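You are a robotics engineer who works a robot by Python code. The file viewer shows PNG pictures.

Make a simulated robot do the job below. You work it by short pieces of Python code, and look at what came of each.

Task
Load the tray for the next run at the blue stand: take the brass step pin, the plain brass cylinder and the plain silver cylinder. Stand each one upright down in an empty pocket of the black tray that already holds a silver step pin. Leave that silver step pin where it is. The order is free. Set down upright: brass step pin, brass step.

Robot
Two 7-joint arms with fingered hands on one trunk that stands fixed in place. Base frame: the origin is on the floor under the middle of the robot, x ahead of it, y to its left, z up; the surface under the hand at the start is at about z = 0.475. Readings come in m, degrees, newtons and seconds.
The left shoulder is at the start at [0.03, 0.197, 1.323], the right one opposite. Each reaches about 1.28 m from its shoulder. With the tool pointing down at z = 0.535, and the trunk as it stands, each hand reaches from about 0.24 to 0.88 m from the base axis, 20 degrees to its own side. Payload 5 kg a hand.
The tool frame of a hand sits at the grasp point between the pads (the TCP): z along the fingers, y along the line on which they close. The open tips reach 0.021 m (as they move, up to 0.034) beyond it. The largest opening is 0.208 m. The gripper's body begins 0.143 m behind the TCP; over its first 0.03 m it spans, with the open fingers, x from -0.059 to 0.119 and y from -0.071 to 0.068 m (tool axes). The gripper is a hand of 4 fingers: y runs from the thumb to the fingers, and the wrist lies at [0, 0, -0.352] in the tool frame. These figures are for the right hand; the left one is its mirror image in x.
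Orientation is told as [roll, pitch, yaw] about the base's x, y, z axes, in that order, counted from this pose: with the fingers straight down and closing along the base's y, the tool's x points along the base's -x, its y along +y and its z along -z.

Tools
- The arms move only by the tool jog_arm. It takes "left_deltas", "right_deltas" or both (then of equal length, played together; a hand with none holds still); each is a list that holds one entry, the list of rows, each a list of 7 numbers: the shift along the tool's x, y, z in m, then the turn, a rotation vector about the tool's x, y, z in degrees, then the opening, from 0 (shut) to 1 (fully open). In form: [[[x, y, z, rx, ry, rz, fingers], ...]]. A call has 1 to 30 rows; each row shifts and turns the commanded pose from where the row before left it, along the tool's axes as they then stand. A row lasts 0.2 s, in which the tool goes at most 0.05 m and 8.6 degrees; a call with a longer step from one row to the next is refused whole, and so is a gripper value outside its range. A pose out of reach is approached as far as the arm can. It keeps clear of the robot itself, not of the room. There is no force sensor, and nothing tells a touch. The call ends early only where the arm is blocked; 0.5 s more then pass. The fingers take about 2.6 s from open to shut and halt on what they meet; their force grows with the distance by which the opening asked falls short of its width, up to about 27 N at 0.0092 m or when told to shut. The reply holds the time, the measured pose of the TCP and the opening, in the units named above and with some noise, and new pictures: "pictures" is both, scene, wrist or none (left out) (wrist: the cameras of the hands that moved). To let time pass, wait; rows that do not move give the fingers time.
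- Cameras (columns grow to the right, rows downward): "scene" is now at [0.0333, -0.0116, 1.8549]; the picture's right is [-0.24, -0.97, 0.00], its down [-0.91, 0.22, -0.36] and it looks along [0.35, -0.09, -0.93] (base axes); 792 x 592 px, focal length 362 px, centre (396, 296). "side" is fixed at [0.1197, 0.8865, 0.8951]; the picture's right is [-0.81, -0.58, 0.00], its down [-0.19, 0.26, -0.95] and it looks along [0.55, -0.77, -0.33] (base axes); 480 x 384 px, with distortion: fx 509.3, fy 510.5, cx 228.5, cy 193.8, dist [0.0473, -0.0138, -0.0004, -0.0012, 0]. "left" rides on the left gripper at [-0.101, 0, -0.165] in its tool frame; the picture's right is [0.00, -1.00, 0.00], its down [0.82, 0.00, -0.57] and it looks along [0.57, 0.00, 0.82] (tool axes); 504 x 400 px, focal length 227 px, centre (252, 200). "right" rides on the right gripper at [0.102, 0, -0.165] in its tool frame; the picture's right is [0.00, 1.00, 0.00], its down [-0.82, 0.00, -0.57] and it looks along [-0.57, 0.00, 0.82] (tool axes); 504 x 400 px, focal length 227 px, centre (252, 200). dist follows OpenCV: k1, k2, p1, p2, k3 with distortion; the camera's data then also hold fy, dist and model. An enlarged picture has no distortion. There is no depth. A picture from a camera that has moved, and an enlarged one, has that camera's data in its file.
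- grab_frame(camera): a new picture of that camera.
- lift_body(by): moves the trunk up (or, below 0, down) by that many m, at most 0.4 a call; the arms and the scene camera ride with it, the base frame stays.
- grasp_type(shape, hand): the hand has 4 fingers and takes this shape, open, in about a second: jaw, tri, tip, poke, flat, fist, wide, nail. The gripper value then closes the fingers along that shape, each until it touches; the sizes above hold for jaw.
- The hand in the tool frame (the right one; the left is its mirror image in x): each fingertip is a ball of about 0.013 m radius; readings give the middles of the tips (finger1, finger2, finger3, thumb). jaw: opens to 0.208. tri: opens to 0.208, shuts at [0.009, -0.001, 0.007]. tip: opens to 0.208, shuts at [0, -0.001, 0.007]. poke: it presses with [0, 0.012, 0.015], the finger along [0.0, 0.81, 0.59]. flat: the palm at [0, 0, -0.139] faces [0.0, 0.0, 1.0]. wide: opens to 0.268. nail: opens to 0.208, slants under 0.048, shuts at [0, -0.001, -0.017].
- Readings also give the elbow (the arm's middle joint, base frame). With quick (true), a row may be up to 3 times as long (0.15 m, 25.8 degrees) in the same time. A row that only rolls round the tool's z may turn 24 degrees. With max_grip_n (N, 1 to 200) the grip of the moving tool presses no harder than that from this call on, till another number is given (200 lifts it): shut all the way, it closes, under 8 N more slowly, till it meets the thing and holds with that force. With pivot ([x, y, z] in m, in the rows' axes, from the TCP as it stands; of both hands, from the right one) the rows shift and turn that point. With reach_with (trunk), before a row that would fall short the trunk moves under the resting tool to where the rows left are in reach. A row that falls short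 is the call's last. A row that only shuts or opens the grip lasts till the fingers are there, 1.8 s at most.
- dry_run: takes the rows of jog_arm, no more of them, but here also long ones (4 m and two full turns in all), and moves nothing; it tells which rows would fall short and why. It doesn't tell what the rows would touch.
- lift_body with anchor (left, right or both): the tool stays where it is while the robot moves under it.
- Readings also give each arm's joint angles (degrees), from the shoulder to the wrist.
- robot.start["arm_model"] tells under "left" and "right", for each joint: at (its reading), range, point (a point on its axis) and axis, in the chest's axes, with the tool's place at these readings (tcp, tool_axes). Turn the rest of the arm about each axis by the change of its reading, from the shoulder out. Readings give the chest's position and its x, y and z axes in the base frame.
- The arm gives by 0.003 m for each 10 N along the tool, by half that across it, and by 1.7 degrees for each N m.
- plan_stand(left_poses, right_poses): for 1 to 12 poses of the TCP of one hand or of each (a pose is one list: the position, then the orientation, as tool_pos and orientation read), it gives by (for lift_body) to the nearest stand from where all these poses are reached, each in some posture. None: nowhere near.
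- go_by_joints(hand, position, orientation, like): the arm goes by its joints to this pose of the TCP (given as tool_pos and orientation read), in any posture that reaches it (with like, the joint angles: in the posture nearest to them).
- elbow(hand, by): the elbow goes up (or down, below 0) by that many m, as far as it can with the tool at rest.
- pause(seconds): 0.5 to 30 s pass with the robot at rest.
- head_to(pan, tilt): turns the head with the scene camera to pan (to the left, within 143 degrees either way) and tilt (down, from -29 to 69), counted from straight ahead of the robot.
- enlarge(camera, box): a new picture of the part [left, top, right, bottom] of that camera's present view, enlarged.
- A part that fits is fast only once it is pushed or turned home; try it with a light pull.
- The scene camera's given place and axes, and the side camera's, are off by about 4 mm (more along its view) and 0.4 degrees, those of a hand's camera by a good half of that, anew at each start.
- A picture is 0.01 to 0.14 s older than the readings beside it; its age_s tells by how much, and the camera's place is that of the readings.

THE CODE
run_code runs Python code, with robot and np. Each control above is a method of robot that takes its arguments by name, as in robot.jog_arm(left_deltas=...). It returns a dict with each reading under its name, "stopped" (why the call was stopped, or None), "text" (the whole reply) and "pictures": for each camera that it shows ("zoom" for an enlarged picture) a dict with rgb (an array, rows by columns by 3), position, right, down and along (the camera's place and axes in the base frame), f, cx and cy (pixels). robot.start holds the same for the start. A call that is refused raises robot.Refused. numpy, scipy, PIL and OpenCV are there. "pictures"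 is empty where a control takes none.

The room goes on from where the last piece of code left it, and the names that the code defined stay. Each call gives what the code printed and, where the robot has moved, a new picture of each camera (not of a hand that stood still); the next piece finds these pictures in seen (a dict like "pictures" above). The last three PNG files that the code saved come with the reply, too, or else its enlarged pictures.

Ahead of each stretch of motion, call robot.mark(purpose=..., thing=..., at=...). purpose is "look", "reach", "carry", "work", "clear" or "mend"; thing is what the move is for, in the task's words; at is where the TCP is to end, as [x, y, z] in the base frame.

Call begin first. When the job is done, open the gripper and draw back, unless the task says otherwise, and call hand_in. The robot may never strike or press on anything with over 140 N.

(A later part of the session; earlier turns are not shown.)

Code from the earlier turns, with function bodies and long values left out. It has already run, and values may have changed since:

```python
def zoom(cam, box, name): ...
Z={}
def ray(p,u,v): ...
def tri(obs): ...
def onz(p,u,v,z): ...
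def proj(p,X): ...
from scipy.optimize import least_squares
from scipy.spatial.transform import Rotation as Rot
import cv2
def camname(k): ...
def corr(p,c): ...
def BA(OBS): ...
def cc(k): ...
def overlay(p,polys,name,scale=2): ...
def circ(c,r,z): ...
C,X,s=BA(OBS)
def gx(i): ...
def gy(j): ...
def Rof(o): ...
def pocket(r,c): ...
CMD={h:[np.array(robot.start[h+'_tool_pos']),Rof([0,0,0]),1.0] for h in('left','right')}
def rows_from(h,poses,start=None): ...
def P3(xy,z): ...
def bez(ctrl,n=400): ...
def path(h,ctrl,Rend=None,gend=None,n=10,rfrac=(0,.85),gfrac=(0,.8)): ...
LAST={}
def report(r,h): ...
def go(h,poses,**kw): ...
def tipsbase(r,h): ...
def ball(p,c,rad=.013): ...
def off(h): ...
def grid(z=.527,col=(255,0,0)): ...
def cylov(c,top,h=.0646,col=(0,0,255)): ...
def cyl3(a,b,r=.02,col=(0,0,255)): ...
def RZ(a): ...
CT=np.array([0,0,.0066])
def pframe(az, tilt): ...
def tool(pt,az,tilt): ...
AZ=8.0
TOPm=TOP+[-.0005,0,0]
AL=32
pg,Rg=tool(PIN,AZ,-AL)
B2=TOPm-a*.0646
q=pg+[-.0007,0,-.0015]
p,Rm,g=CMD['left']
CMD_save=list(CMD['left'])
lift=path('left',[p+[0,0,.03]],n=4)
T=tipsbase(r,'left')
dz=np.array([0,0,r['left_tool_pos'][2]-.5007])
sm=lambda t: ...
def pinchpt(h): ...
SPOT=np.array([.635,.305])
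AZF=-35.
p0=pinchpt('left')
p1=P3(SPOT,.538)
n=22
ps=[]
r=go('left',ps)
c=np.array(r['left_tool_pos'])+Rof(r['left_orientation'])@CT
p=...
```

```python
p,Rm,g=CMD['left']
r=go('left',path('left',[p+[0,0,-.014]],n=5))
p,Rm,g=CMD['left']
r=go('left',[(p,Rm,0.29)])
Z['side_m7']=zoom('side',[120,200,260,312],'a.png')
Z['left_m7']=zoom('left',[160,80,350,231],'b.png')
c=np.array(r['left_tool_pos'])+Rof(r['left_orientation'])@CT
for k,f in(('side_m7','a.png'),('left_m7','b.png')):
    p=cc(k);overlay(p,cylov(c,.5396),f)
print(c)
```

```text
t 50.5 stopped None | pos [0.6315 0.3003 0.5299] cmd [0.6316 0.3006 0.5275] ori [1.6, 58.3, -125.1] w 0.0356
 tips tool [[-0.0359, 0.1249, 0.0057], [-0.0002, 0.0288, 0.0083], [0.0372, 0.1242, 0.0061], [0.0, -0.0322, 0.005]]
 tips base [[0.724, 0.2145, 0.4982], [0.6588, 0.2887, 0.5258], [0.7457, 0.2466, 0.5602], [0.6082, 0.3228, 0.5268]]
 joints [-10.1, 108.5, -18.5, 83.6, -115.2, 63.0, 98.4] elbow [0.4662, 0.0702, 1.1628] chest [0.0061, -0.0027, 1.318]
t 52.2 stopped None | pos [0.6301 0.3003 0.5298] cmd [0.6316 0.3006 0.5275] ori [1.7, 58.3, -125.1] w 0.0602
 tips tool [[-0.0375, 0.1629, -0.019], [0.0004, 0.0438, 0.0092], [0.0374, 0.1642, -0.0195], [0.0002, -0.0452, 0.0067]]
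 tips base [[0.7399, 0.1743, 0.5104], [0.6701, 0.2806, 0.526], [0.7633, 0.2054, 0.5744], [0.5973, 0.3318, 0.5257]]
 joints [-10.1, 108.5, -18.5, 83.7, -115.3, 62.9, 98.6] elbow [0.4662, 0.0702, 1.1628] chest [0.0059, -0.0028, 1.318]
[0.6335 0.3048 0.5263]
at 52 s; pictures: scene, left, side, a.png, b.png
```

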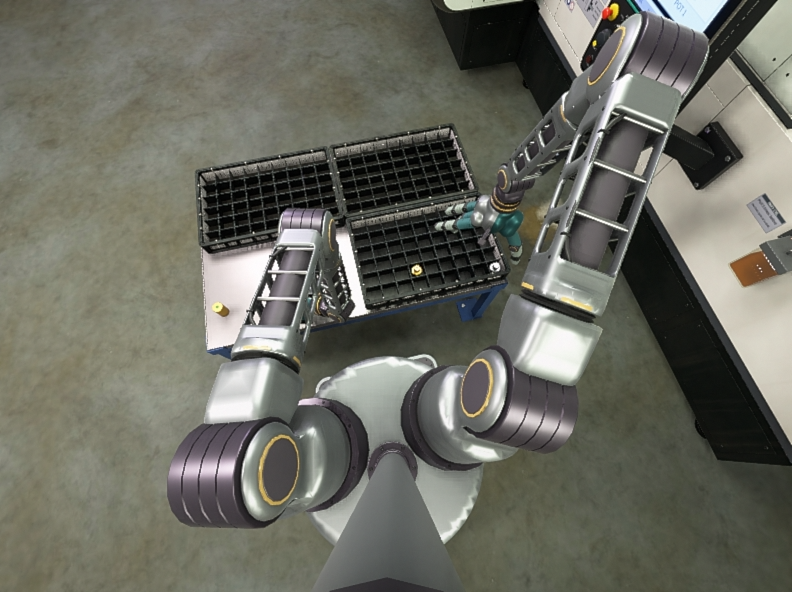

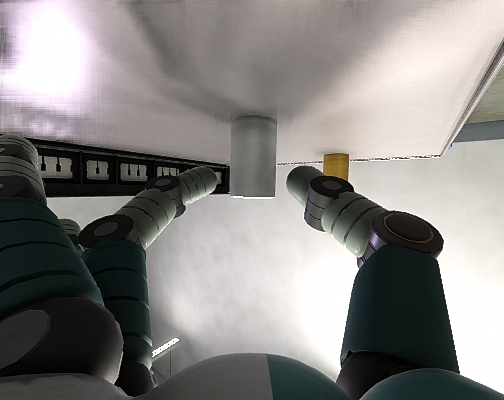

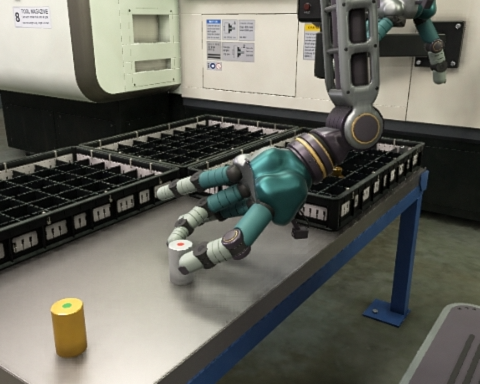

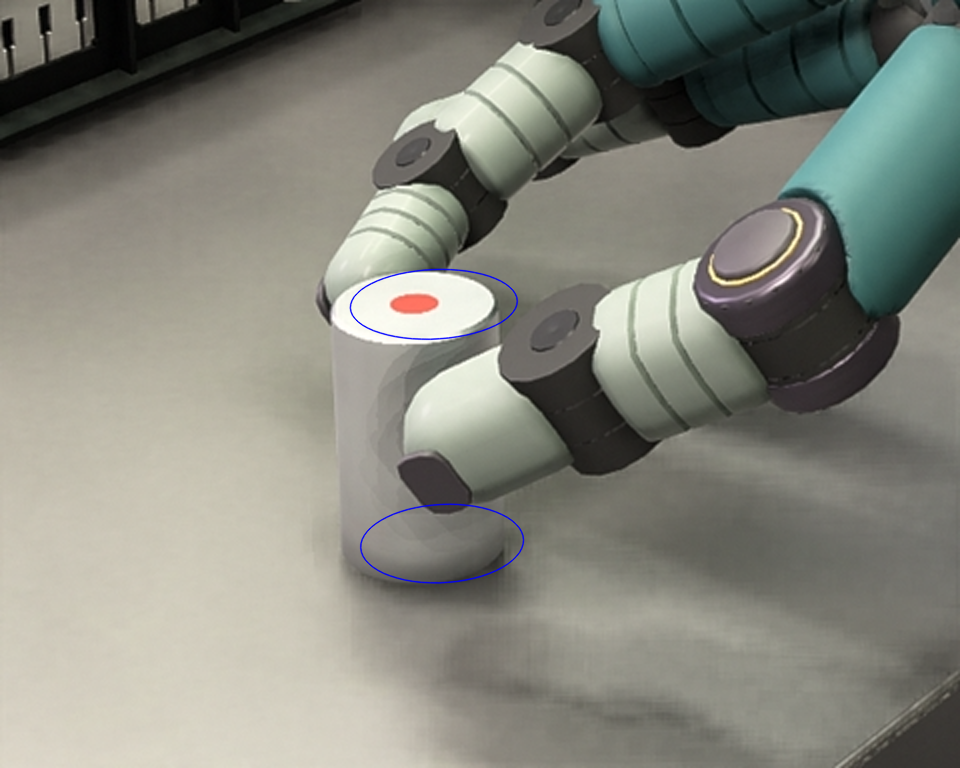

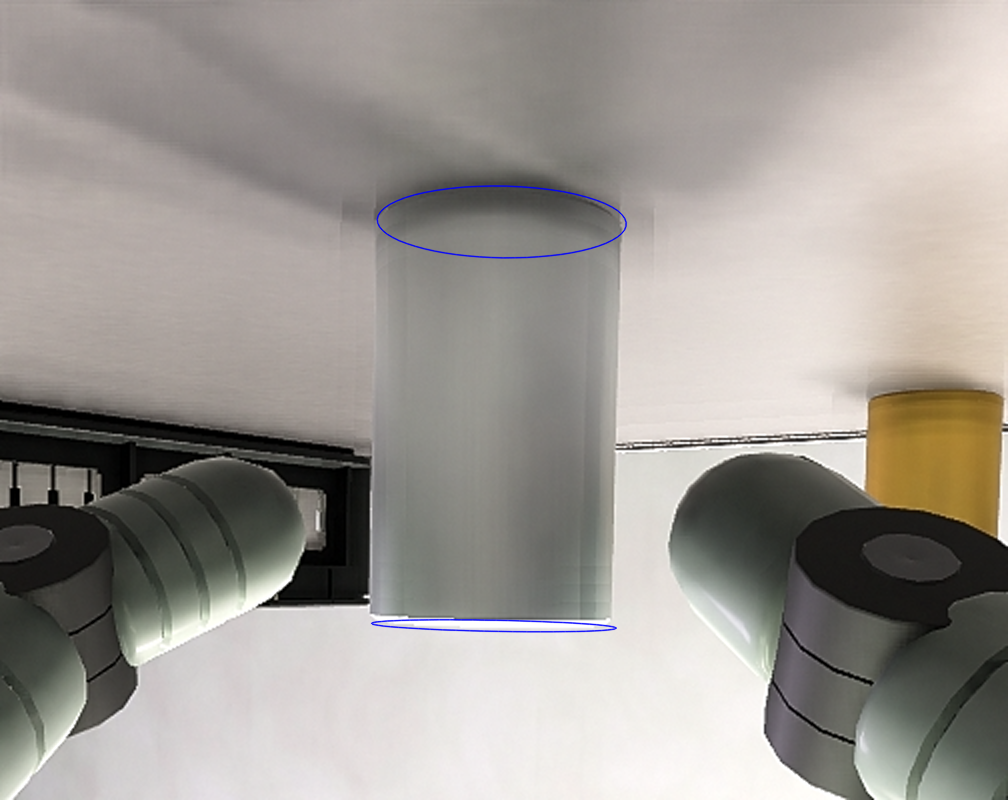

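```python
SC2=onz(cc('side_m7'),207,151.7,.5396);print(SC2)
p0=pinchpt('left');p1=P3(SC2[:2]+np.array([-.0012,-.0008]),.5296-.0018)
robot.mark(purpose='mend',thing='plain silver cylinder',at=tool(p1,-45,0)[0].tolist())
n=13;ps=[]
for i in range(1,n+1):
    s_=sm(i/n)
    ps.append((*tool(p0+(p1-p0)*s_,AZF+(-45-AZF)*s_,(90-AL)*(1-s_)),0.29))
print(robot.dry_run(left_deltas=[rows_from('left',ps)])['text'].split('\n')[0])
r=go('left',ps)
Z['side_m8']=zoom('side',[120,190,260,302],'a.png')
Z['left_m8']=zoom('left',[190,130,314,228],'b.png')
c=np.array(r['left_tool_pos'])+Rof(r['left_orientation'])@CT;print(c);T=tipsbase(r,'left')
for k,f in(('side_m8','a.png'),('left_m8','b.png')):
    p=cc(k);overlay(p,cylov(c,.5396)+[(ball(p,T[1]),(255,0,0)),(ball(p,T[3],.015),(255,0,0))],f)
```

```text
[0.6372 0.3076 0.5396]
every row is in reach
t 55.3 stopped None | pos [0.6352 0.3082 0.5372] cmd [0.6358 0.307  0.5344] ori [2.0, -0.1, -134.9] w 0.0602
 tips tool [[-0.0373, 0.163, -0.0196], [0.0004, 0.0438, 0.0092], [0.037, 0.164, -0.0201], [0.0003, -0.0449, 0.0049]]
 tips base [[0.7238, 0.1673, 0.5625], [0.6667, 0.2773, 0.5295], [0.7769, 0.2192, 0.5629], [0.6037, 0.34, 0.5307]]
 joints [5.0, 83.3, -25.8, 84.1, -140.1, -11.7, 88.5] elbow [0.507, 0.2581, 1.3173] chest [0.0065, -0.002, 1.3203]
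[0.6354 0.308  0.5306]
at 55 s; pictures: scene, left, side, a.png, b.png
```

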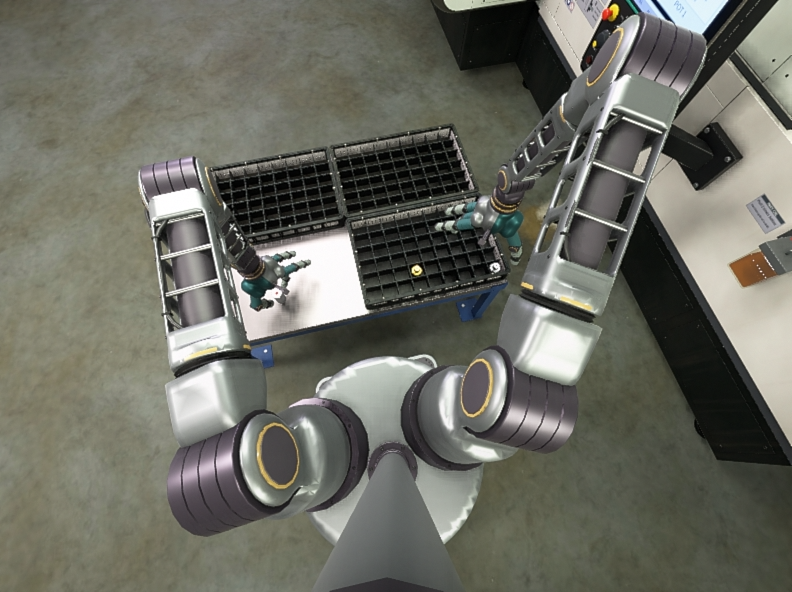

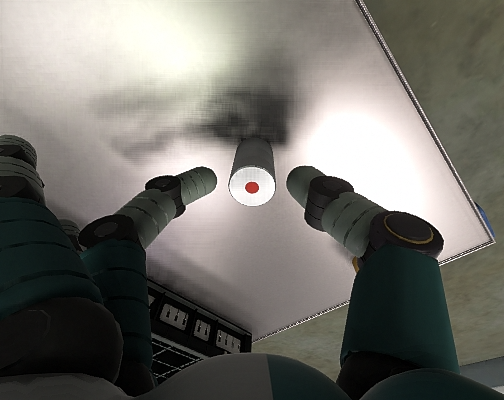

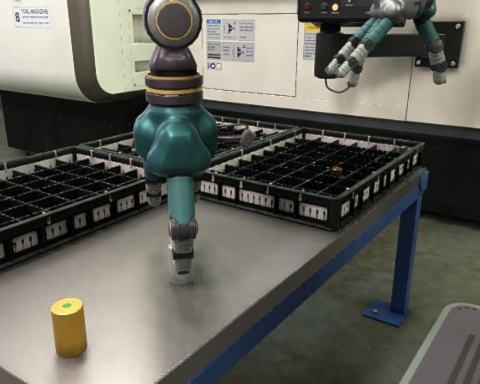

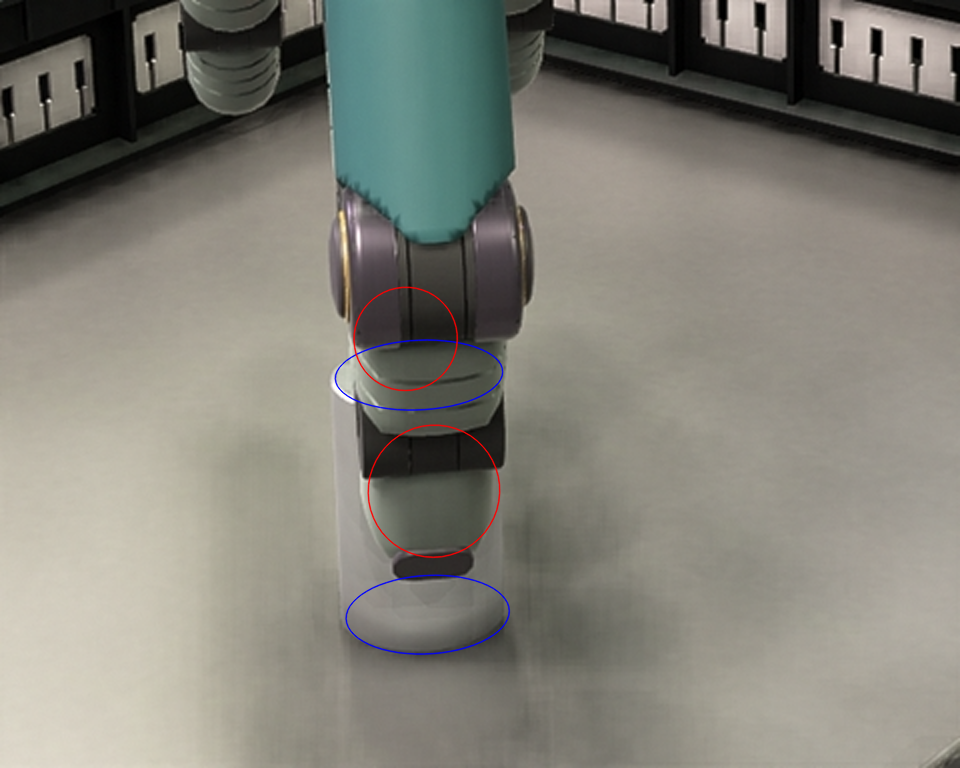

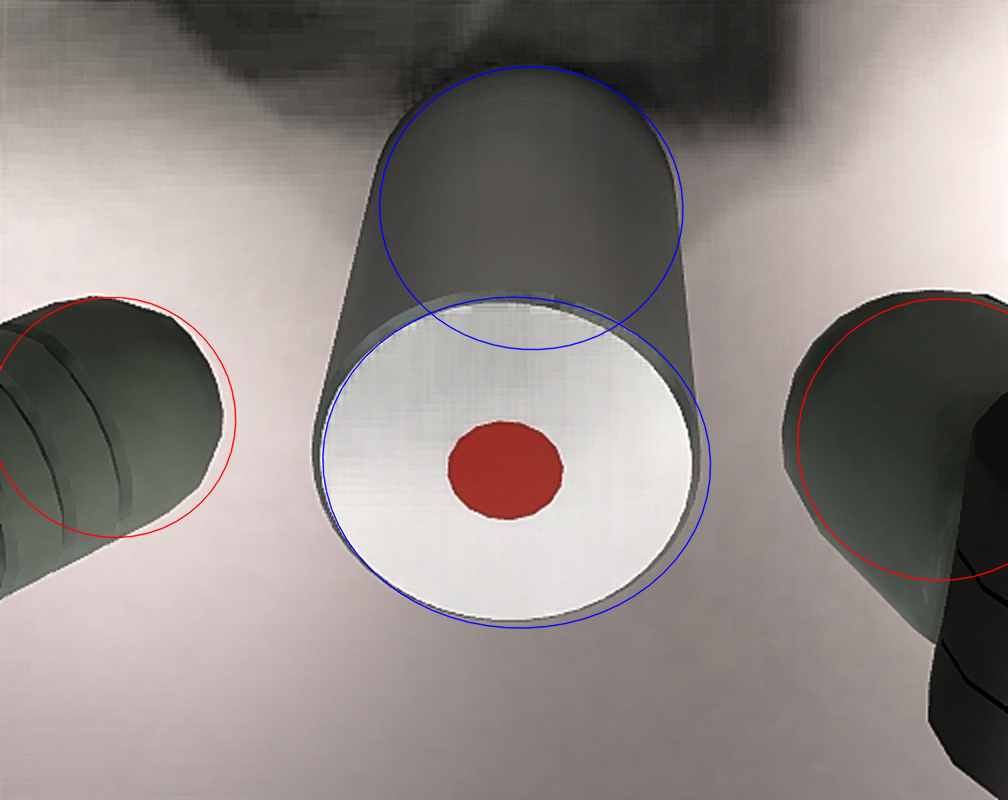

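```python
S0=pinchpt('left')
def tp(xy,z,az=-45,g=0.): return (*tool(P3(xy,z),az,0),g)
for az in(-45,-20):
    seq=[tp(S0,.65),tp(pocket(1,1),.65,az),tp(pocket(1,1),.541,az),tp(pocket(1,1),.65,az),tp(X['bc'],.62),tp(X['bc'],.528),tp(X['bc'],.65),tp(pocket(3,1),.65),tp(pocket(3,1),.541)]
    print(az,robot.dry_run(left_deltas=[rows_from('left',seq)])['text'].split('\n')[0])
AM=robot.start['arm_model']['left']
def fk(q):
    Tm=np.eye(4)
    for pt,ax,q0,qi in zip(AM['point'],AM['axis'],AM['at'],q):
        Rm=Rot.from_rotvec(np.array(ax)/np.linalg.norm(ax)*np.radians(qi-q0)).as_matrix();M=np.eye(4);M[:3,:3]=Rm;M[:3,3]=np.array(pt)-Rm@pt;Tm=Tm@M
    return (Tm@np.r_[AM['tcp'],1])[:3],Tm[:3,:3]@np.array(AM['tool_axes']).T
CH=np.array(LAST['left']['chest position']);CA=np.array(LAST['left']['chest axes']).T
q=np.array(LAST['left']['left_joint angles']);pp,RR=fk(q);print(CH+CA@pp)
def ik(q,p,Rm):
    lo,hi=np.array(AM['range']).T
    f=lambda x:np.r_[(CH+CA@fk(x)[0]-p)*1000,Rot.from_matrix((CA@fk(x)[1]).T@Rm).as_rotvec(degrees=True)*3,(x-q)*.02]
    return least_squares(f,np.clip(q,lo+.1,hi-.1),bounds=(lo,hi)).x
ps=path('left',[P3(S0,.68),P3(pocket(1,1),.70),P3(pocket(1,1),.68),P3(pocket(1,1),.55)],n=12)
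for pq,Rq,_ in ps:
    q=ik(q,pq,Rq);print(np.round(pq,3),np.round(q))
```

```text
-45 every row is in reach
-20 every row is in reach
[0.6335 0.3063 0.542 ]
[0.636 0.306 0.546] [   5.   83.  -26.   84. -140.  -12.   89.]
[0.635 0.294 0.574] [   2.   80.  -26.   88. -140.  -12.   89.]
[0.633 0.26  0.605] [  -2.   78.  -27.   92. -139.  -12.   91.]
[0.63  0.208 0.632] [  -8.   76.  -27.   96. -137.  -11.   94.]
[0.626 0.145 0.652] [ -15.   76.  -27.   98. -135.  -12.   99.]
[0.622 0.076 0.665] [ -23.   78.  -28.   98. -133.  -13.  104.]
[0.618 0.006 0.67 ] [ -31.   81.  -29.   97. -132.  -15.  111.]
[ 0.615 -0.06   0.664] [ -37.   85.  -31.   93. -130.  -18.  117.]
[ 0.612 -0.11   0.636] [ -41.   90.  -31.   87. -130.  -21.  123.]
[ 0.611 -0.125  0.592] [ -40.   96.  -31.   82. -129.  -21.  125.]
[ 0.611 -0.126  0.561] [ -39.   99.  -31.   78. -129.  -21.  125.]
[ 0.611 -0.126  0.55 ] [ -39.  100.  -31.   77. -129.  -21.  125.]
at 55 s; pictures: scene, side
```

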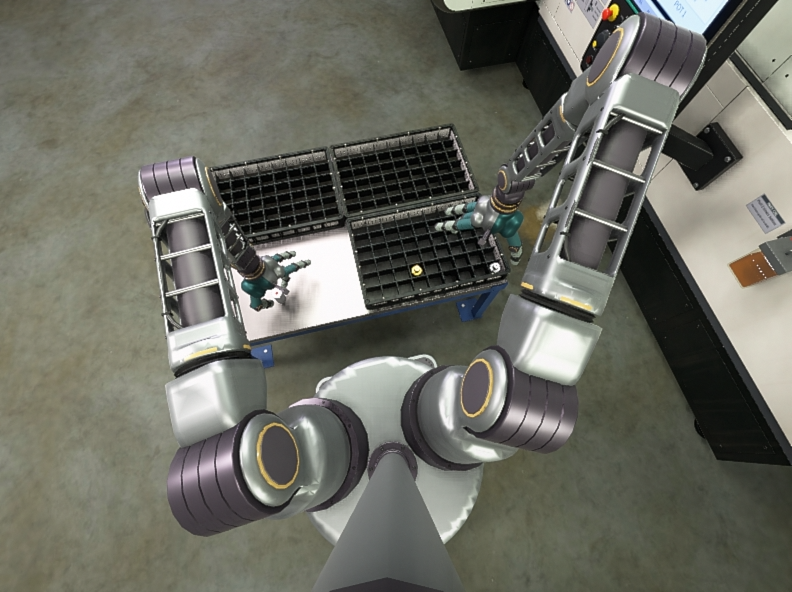

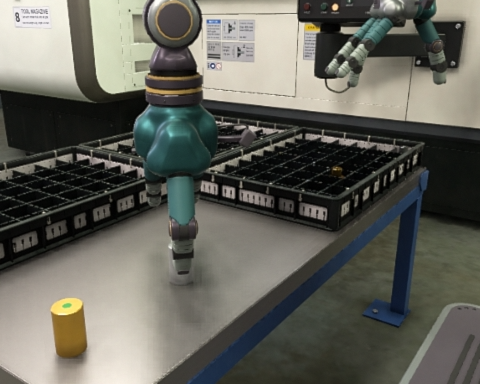

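```python
PK=pocket(1,1)
p,Rm,g=CMD['left']
r=go('left',[(p,Rm,0.0)],max_grip_n=18)
GL=dict(r);Z['left_g5']=zoom('left',[190,130,314,228],'c.png')
robot.mark(purpose='carry',thing='plain silver cylinder',at=[float(PK[0]),float(PK[1]),0.549])
r=go('left',path('left',[p+[0,0,.03]],n=4))
Z['side_g6']=zoom('side',[120,190,260,302],'a.png')
Z['left_g6']=zoom('left',[190,130,314,228],'b.png')
def dot(p,ch=0):
    im=p['rgb'].astype(int);m=(im[...,ch]-np.delete(im,ch,2).max(2))>(60 if ch==0 else 30)
    if ch==0: m&=(np.abs(im[...,1]-im[...,2])<35)
    n,lab,st,ce=cv2.connectedComponentsWithStats(m.astype(np.uint8));k=1+np.argmax(st[1:,4]);return ce[k]+.5,st[k,4]
print(dot(Z['left_g5']),dot(Z['left_g6']))
```

```text
t 57.2 stopped None | pos [0.6353 0.3081 0.5372] cmd [0.6358 0.307  0.5344] ori [2.0, 0.0, -134.8] w 0.0346
 tips tool [[-0.0369, 0.1462, -0.0047], [-0.0003, 0.028, 0.0084], [0.0369, 0.1451, -0.006], [-0.0001, -0.0336, 0.0053]]
 tips base [[0.7129, 0.1791, 0.547], [0.6552, 0.288, 0.5298], [0.764, 0.2323, 0.5483], [0.6115, 0.3316, 0.5307]]
 joints [5.0, 83.3, -25.7, 84.2, -140.0, -11.5, 88.5] elbow [0.507, 0.2581, 1.3173] chest [0.0063, -0.0019, 1.3203]
t 58.5 stopped None | pos [0.6349 0.3072 0.5687] cmd [0.6358 0.307  0.5644] ori [2.2, 0.0, -134.8] w 0.0345
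 tips tool [[-0.0368, 0.1245, 0.006], [-0.0003, 0.028, 0.0084], [0.0375, 0.1255, 0.0066], [-0.0001, -0.0336, 0.0053]]
 tips base [[0.6974, 0.1933, 0.5675], [0.6548, 0.287, 0.5614], [0.7505, 0.2453, 0.5669], [0.6111, 0.3306, 0.5621]]
 joints [3.5, 79.9, -26.1, 87.9, -139.1, -11.6, 87.4] elbow [0.5059, 0.256, 1.3482] chest [0.0064, -0.0019, 1.3203]
(array([255.2644, 233.5114]), np.int32(2194)) (array([255.2556, 232.7558]), np.int32(2193))
at 58 s; pictures: scene, left, side, c.png, a.png, b.png
```

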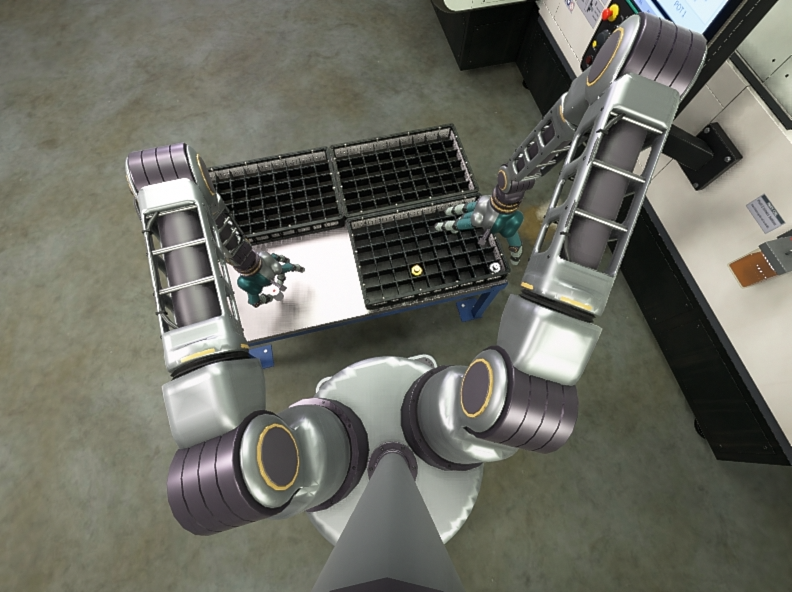

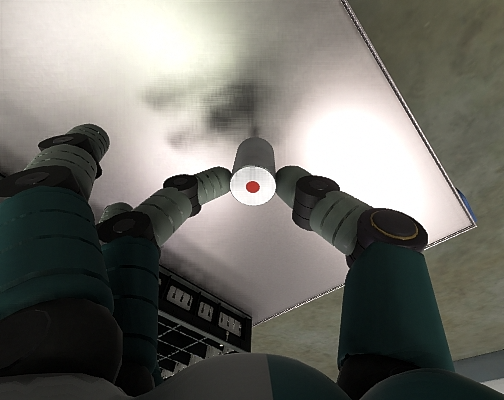

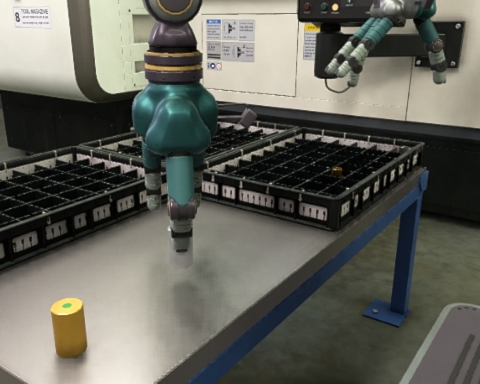

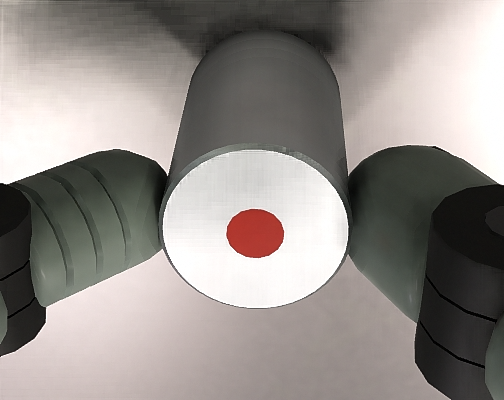

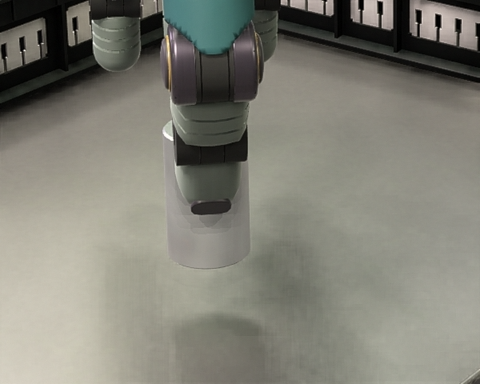

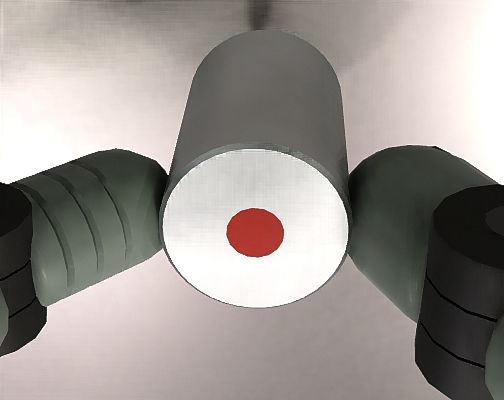

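```python
def incam(p,ch=0):
    c,A=dot(p,ch);u=(c[0]-p['cx'])/p['f'];v=(c[1]-p['cy'])/p['f'];return u,v,A/p['f']**2
al=np.array([.5718,0,.8204]);dn=np.array([.8204,0,-.5718]);rt=np.array([0,-1.,0]);cp=np.array([-.101,0,-.165])
def topcirc(p,thr=None):
    im=p['rgb'].astype(float);c,_=dot(p);g=im.min(2);ref=g[int(c[1])-45,int(c[0])]
    m=(g>ref*.88).astype(np.uint8);n,lab=cv2.connectedComponents(m);k=lab[int(c[1])-45,int(c[0])]
    cs,_=cv2.findContours((lab==k).astype(np.uint8),cv2.RETR_EXTERNAL,cv2.CHAIN_APPROX_NONE);return cv2.fitEllipse(cs[0])
for k in('left_h3','left_g3','left_g4','left_m8','left_g5','left_g6'):
    p=Z[k];u,v,A=incam(p);d=al+u*rt+v*dn
    # area of a level disc of radius r at depth s: pi r^2 * d_z / s^2
    s_=np.sqrt(np.pi*.006**2*d[2]/A);print(k,dot(p),'P',cp+s_*d,np.round(topcirc(p)[1],1))
```

```text
left_h3 (array([257.6392, 226.3794]), np.int32(2090)) P [ 0.0023 -0.0012  0.0055] [152.7 180.9]
left_g3 (array([254.295 , 232.9733]), np.int32(2151)) P [ 0.0017 -0.0005  0.0018] [155.  179.3]
left_g4 (array([253.8405, 232.5466]), np.int32(2126)) P [ 0.0023 -0.0004  0.0029] [152.9 179.6]
left_m8 (array([252.5803, 235.2887]), np.int32(2168)) P [ 0.0017 -0.0001  0.0008] [157.  185.3]
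left_g5 (array([255.2644, 233.5114]), np.int32(2194)) P [ 0.0008 -0.0007  0.0001] [157.4 184.9]
left_g6 (array([255.2556, 232.7558]), np.int32(2193)) P [ 0.0007 -0.0007  0.0003] [157.7 184.7]
at 58 s; pictures: none, as the robot has not moved
```

```python
p,Rm,g=CMD['left']
tq,_=tool(P3(PK,.595),-45,0)
ps=path('left',[P3(p,.61),P3(tq,.70),P3(tq,.665),tq],n=19)
print(np.array([q for q,_,_ in ps])[6:])
r=go('left',ps)
Z['side_c5']=zoom('side',[250,110,370,206],'a.png')
Z['left_c5']=zoom('left',[170,80,340,215],'b.png')
c=np.array(r['left_tool_pos'])+Rof(r['left_orientation'])@CT
for k,f in(('side_c5','a.png'),('left_c5','b.png')):
    overlay(cc(k),grid()+cylov(c,c[2]+.009)+[(circ(PK,.02,.527),(0,255,0))],f)
Z['left_g7']=zoom('left',[190,130,314,228],'c.png');print(dot(Z['left_g7']),c)
```

```text
[[ 0.628   0.1727  0.6228]
 [ 0.6259  0.1371  0.6315]
 [ 0.6237  0.1     0.6395]
 [ 0.6215  0.0622  0.6466]
 [ 0.6193  0.0247  0.6523]
 [ 0.6172 -0.0118  0.6562]
 [ 0.6152 -0.0463  0.6578]
 [ 0.6133 -0.0778  0.6562]
 [ 0.6118 -0.1045  0.649 ]
 [ 0.6108 -0.1211  0.6336]
 [ 0.6106 -0.1253  0.6167]
 [ 0.6105 -0.1257  0.6055]
 [ 0.6105 -0.1257  0.6016]]
t 62.6 stopped None | pos [ 0.6114 -0.1265  0.6022] cmd [ 0.6105 -0.1257  0.6016] ori [1.7, 0.0, -135.2] w 0.0345
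 tips tool [[-0.0368, 0.1245, 0.006], [-0.0003, 0.028, 0.0084], [0.0368, 0.1251, 0.0058], [-0.0001, -0.0336, 0.0053]]
 tips base [[0.6731, -0.2409, 0.5999], [0.6311, -0.1467, 0.5946], [0.7257, -0.1894, 0.6001], [0.5878, -0.1029, 0.5959]]
 joints [-41.5, 94.8, -31.8, 83.2, -127.9, -21.4, 123.8] elbow [0.4003, -0.1104, 1.3568] chest [0.0056, -0.0036, 1.3221]
(array([255.1335, 232.8129]), np.int32(2183)) [ 0.6115 -0.1266  0.5956]
at 63 s; pictures: scene, left, side, a.png, b.png, c.png
```

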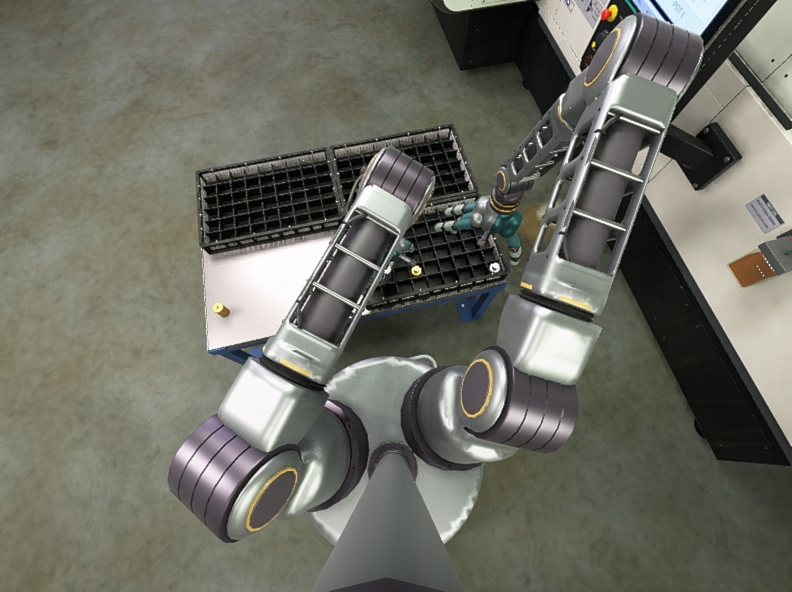

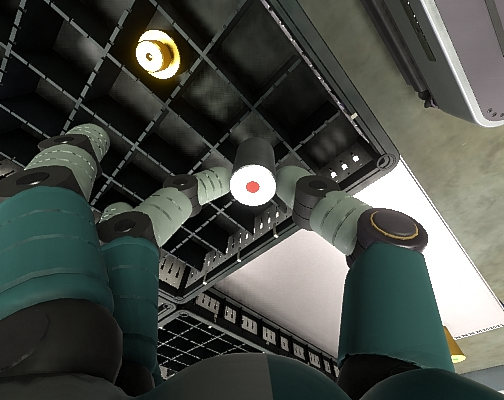

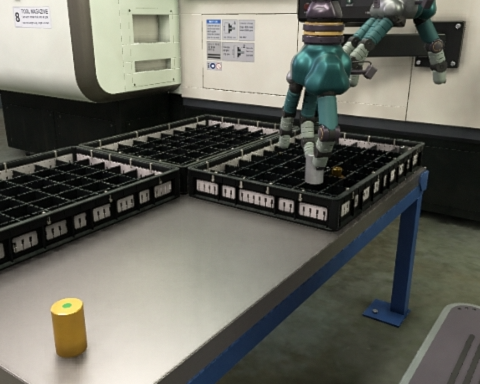

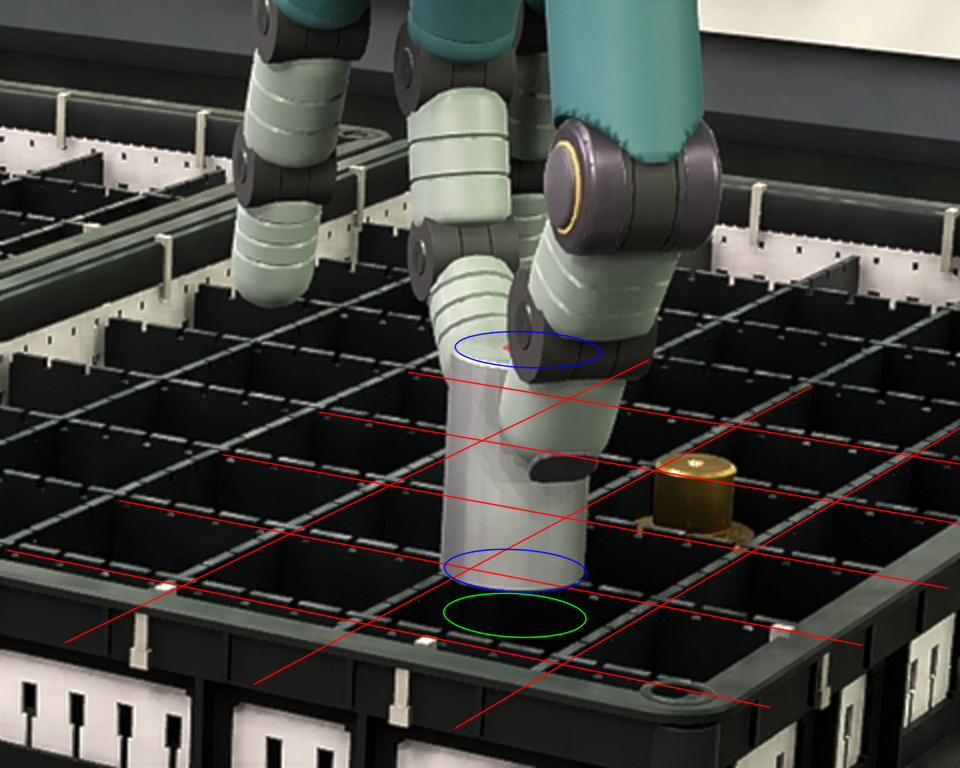

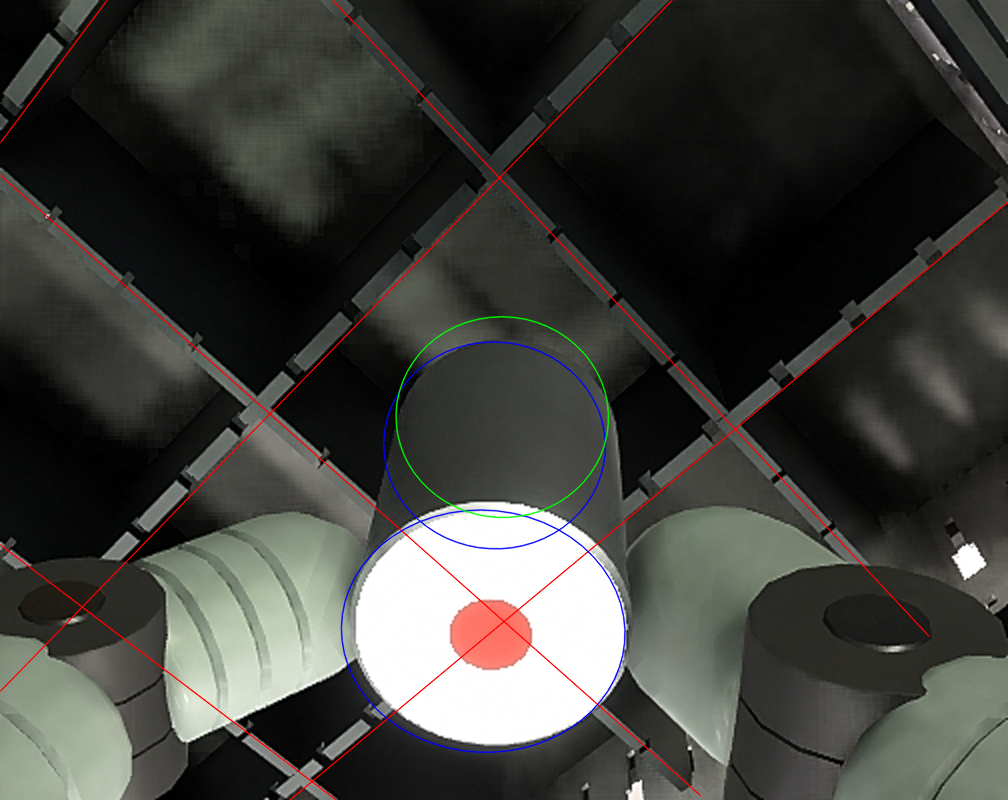

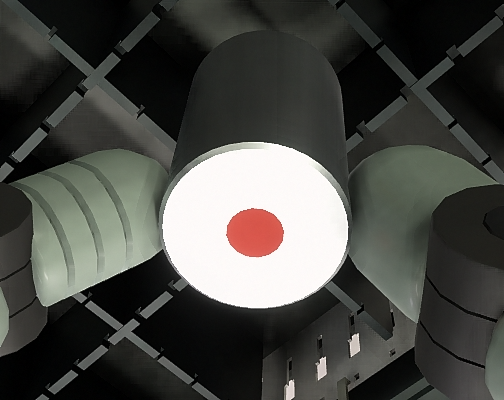

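```python
tq,_=tool(P3(PK+[.0005,-.0005],.5418),-45,0)
r=go('left',path('left',[tq],n=8))
Z['side_c6']=zoom('side',[270,135,360,207],'a.png')
Z['left_c6']=zoom('left',[190,110,320,213],'b.png')
c=np.array(r['left_tool_pos'])+Rof(r['left_orientation'])@CT;print(c)
for k,f in(('side_c6','a.png'),('left_c6','b.png')):
    overlay(cc(k),[(circ(c,.02,c[2]+.009),(0,0,255)),(circ(c,.02,.544),(0,255,0))],f)
```

```text
t 64.4 stopped None | pos [ 0.6104 -0.1263  0.5535] cmd [ 0.611  -0.1262  0.5484] ori [1.6, 0.0, -135.1] w 0.0341
 tips tool [[-0.0368, 0.1245, 0.006], [-0.0003, 0.028, 0.0084], [0.0368, 0.1251, 0.0058], [-0.0001, -0.0328, 0.0053]]
 tips base [[0.6723, -0.2405, 0.551], [0.6301, -0.1465, 0.5459], [0.7249, -0.189, 0.5512], [0.5873, -0.1033, 0.5473]]
 joints [-40.0, 100.5, -32.5, 77.4, -126.4, -21.8, 124.2] elbow [0.3988, -0.1097, 1.3047] chest [0.0052, -0.0035, 1.3235]
[ 0.6105 -0.1264  0.5469]
at 64 s; pictures: scene, left, side, a.png, b.png
```

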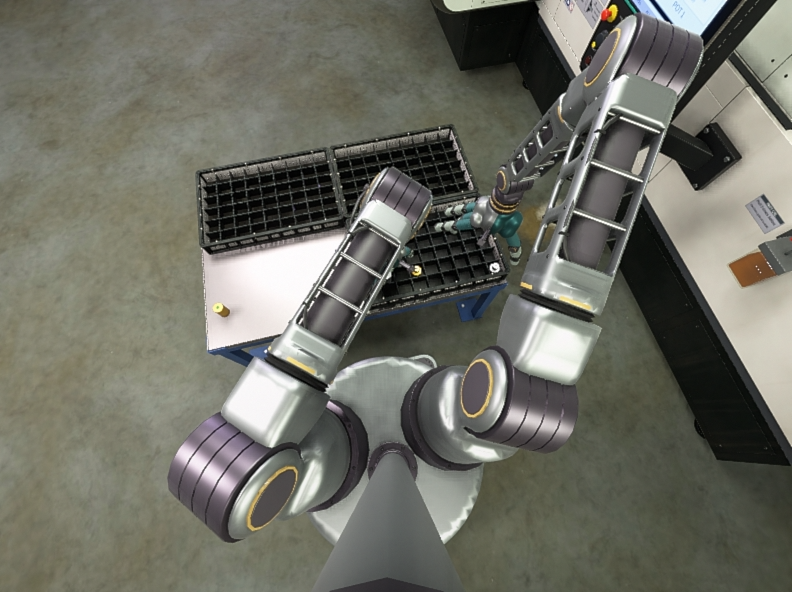

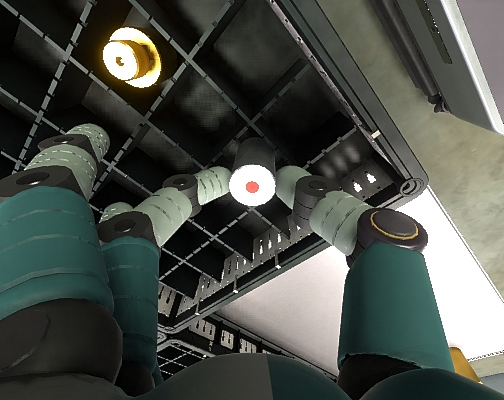

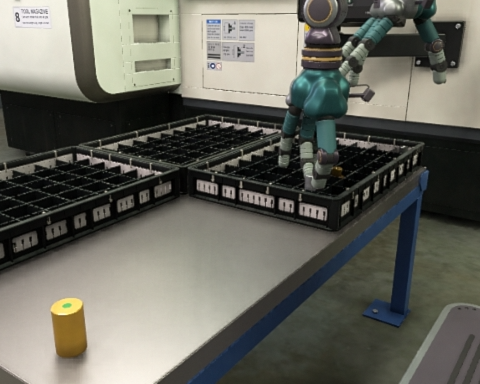

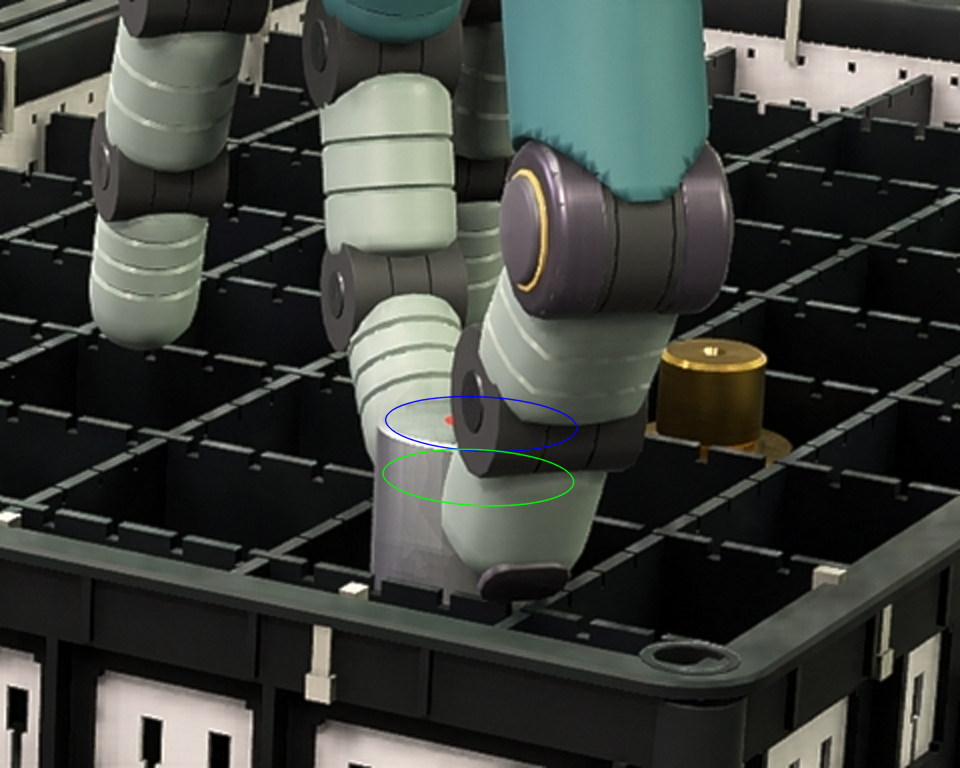

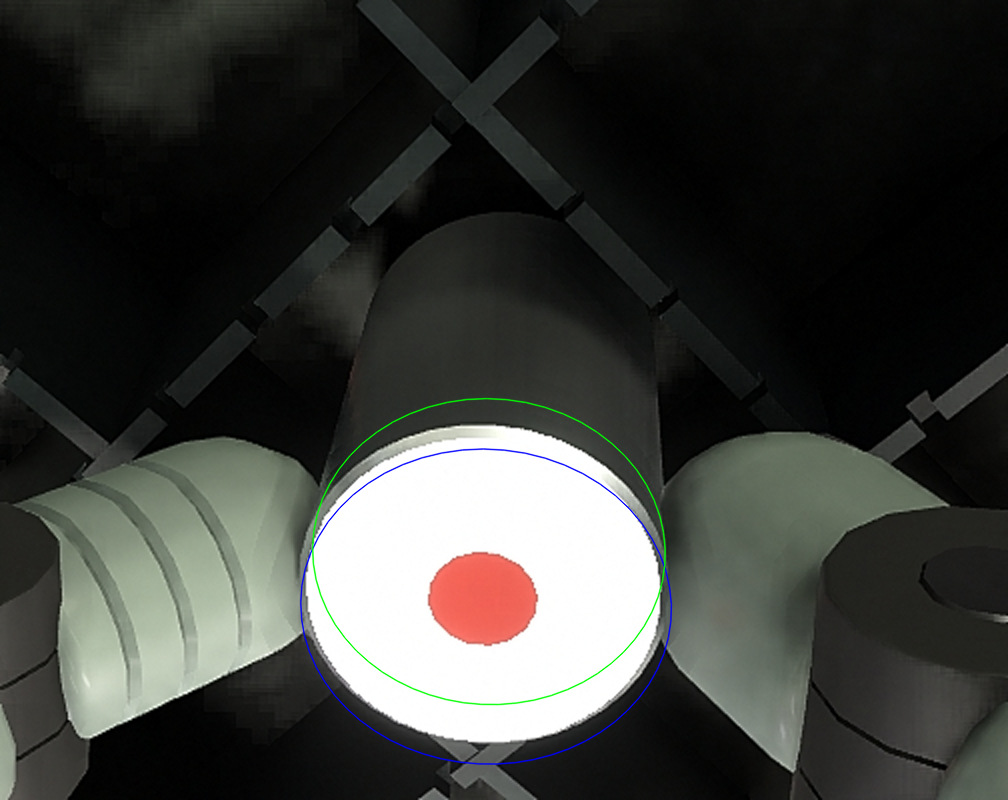

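```python
p,Rm,g=CMD['left']
r=go('left',path('left',[p+[0,0,-.002]],n=3))
p,Rm,g=CMD['left']
if r['left_tool_pos'][2]<.5515:
    r=go('left',[(p,Rm,0.0)],max_grip_n=1)
Z['side_c7']=zoom('side',[270,135,360,207],'a.png')
Z['left_c7']=zoom('left',[190,110,320,213],'b.png')
c=np.array(r['left_tool_pos'])+Rof(r['left_orientation'])@CT;print(c)
for k,f in(('side_c7','a.png'),('left_c7','b.png')):
    overlay(cc(k),[(circ(c,.02,c[2]+.009),(0,0,255)),(circ(c,.02,.544),(0,255,0))],f)
```

```text
t 65.1 stopped None | pos [ 0.6103 -0.1261  0.553 ] cmd [ 0.611  -0.1262  0.5464] ori [1.3, 0.1, -135.1] w 0.0346
 tips tool [[-0.0368, 0.1245, 0.006], [0.0002, 0.0275, 0.0093], [0.0368, 0.1251, 0.0058], [-0.0001, -0.0328, 0.0053]]
 tips base [[0.6722, -0.2403, 0.5498], [0.63, -0.1456, 0.5443], [0.7247, -0.1888, 0.5501], [0.5872, -0.103, 0.547]]
 joints [-40.4, 100.9, -33.1, 76.9, -126.5, -22.6, 124.9] elbow [0.3994, -0.1115, 1.299] chest [0.0049, -0.0034, 1.3235]
[ 0.6104 -0.1262  0.5464]
at 65 s; pictures: scene, side, a.png, b.png
```

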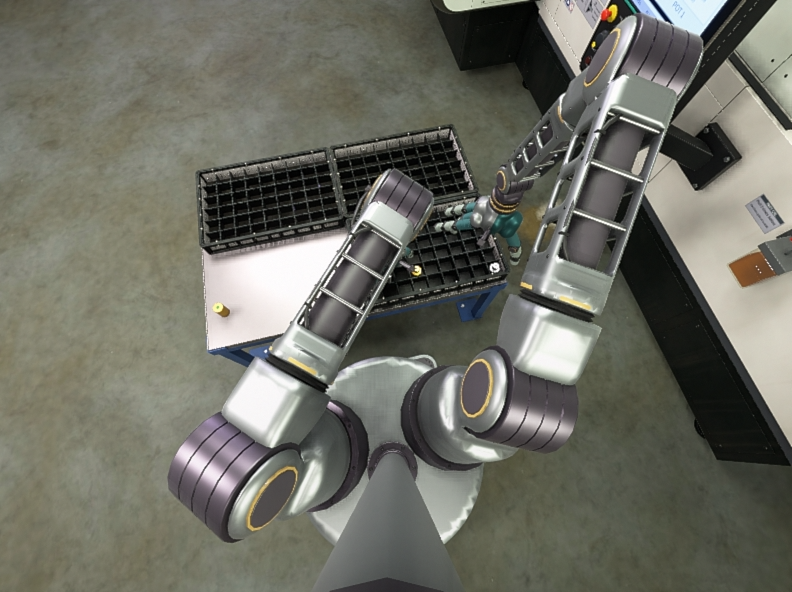

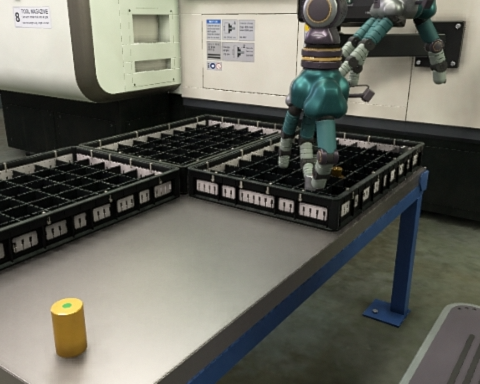

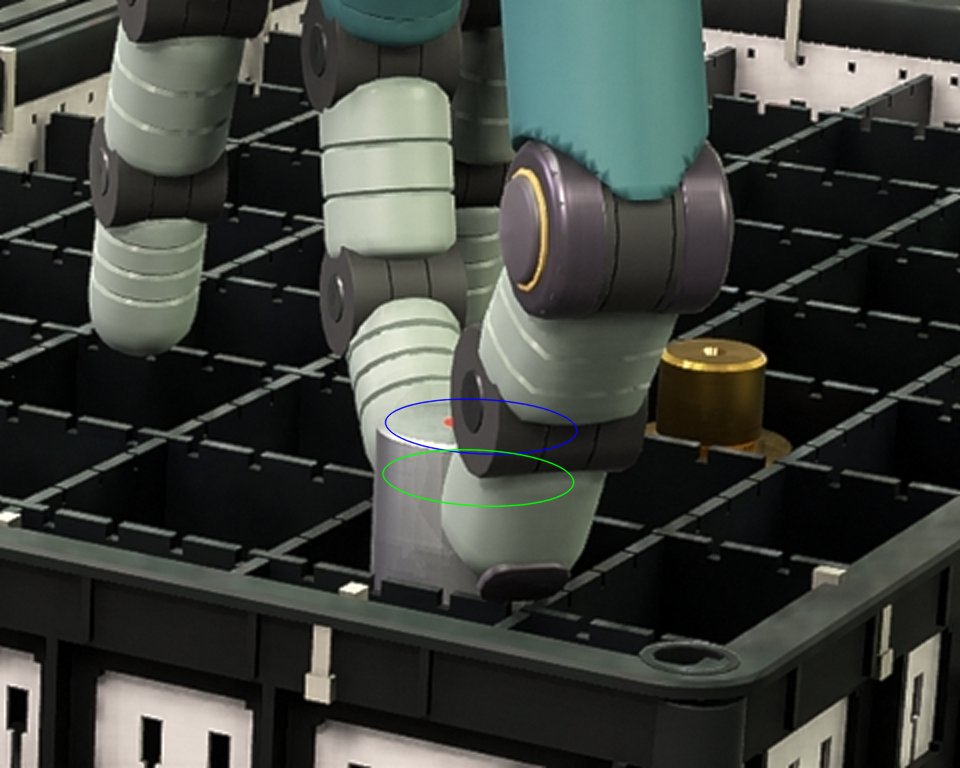

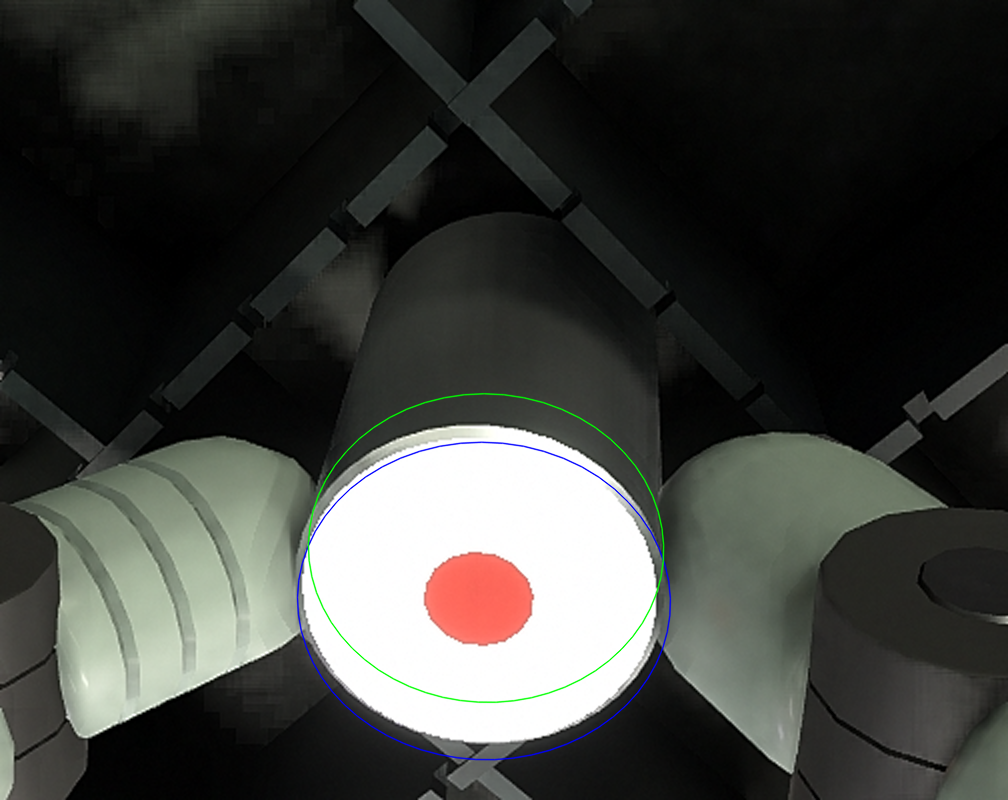

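```python
p,Rm,g=CMD['left']
q=p+[0,0,.005]
r=go('left',[(q,Rm,0.0),(q,Rm,0.0)],max_grip_n=1)
Z['side_c8']=zoom('side',[270,135,360,207],'a.png')
Z['left_c8']=zoom('left',[190,110,320,213],'b.png')
c=np.array(r['left_tool_pos'])+Rof(r['left_orientation'])@CT;print(c)
for k,f in(('side_c8','a.png'),('left_c8','b.png')):
    overlay(cc(k),[(circ(c,.02,c[2]+.009),(0,0,255)),(circ(c,.02,.544),(0,255,0))],f)
```

```text
t 66.0 stopped None | pos [ 0.6101 -0.1272  0.5539] cmd [ 0.611  -0.1262  0.5514] ori [1.8, -0.1, -135.2] w 0.035
 tips tool [[-0.037, 0.1302, 0.0032], [-0.0003, 0.0301, 0.0089], [0.0367, 0.1291, 0.0027], [0.0008, -0.0336, 0.0055]]
 tips base [[0.6756, -0.2457, 0.5549], [0.6313, -0.149, 0.546], [0.7271, -0.193, 0.5552], [0.5871, -0.1029, 0.5473]]
 joints [-39.9, 100.2, -32.3, 77.8, -126.1, -21.3, 123.6] elbow [0.4, -0.1093, 1.3054] chest [0.0057, -0.0036, 1.3233]
[ 0.6102 -0.1274  0.5473]
at 66 s; pictures: scene, side, a.png, b.png
```

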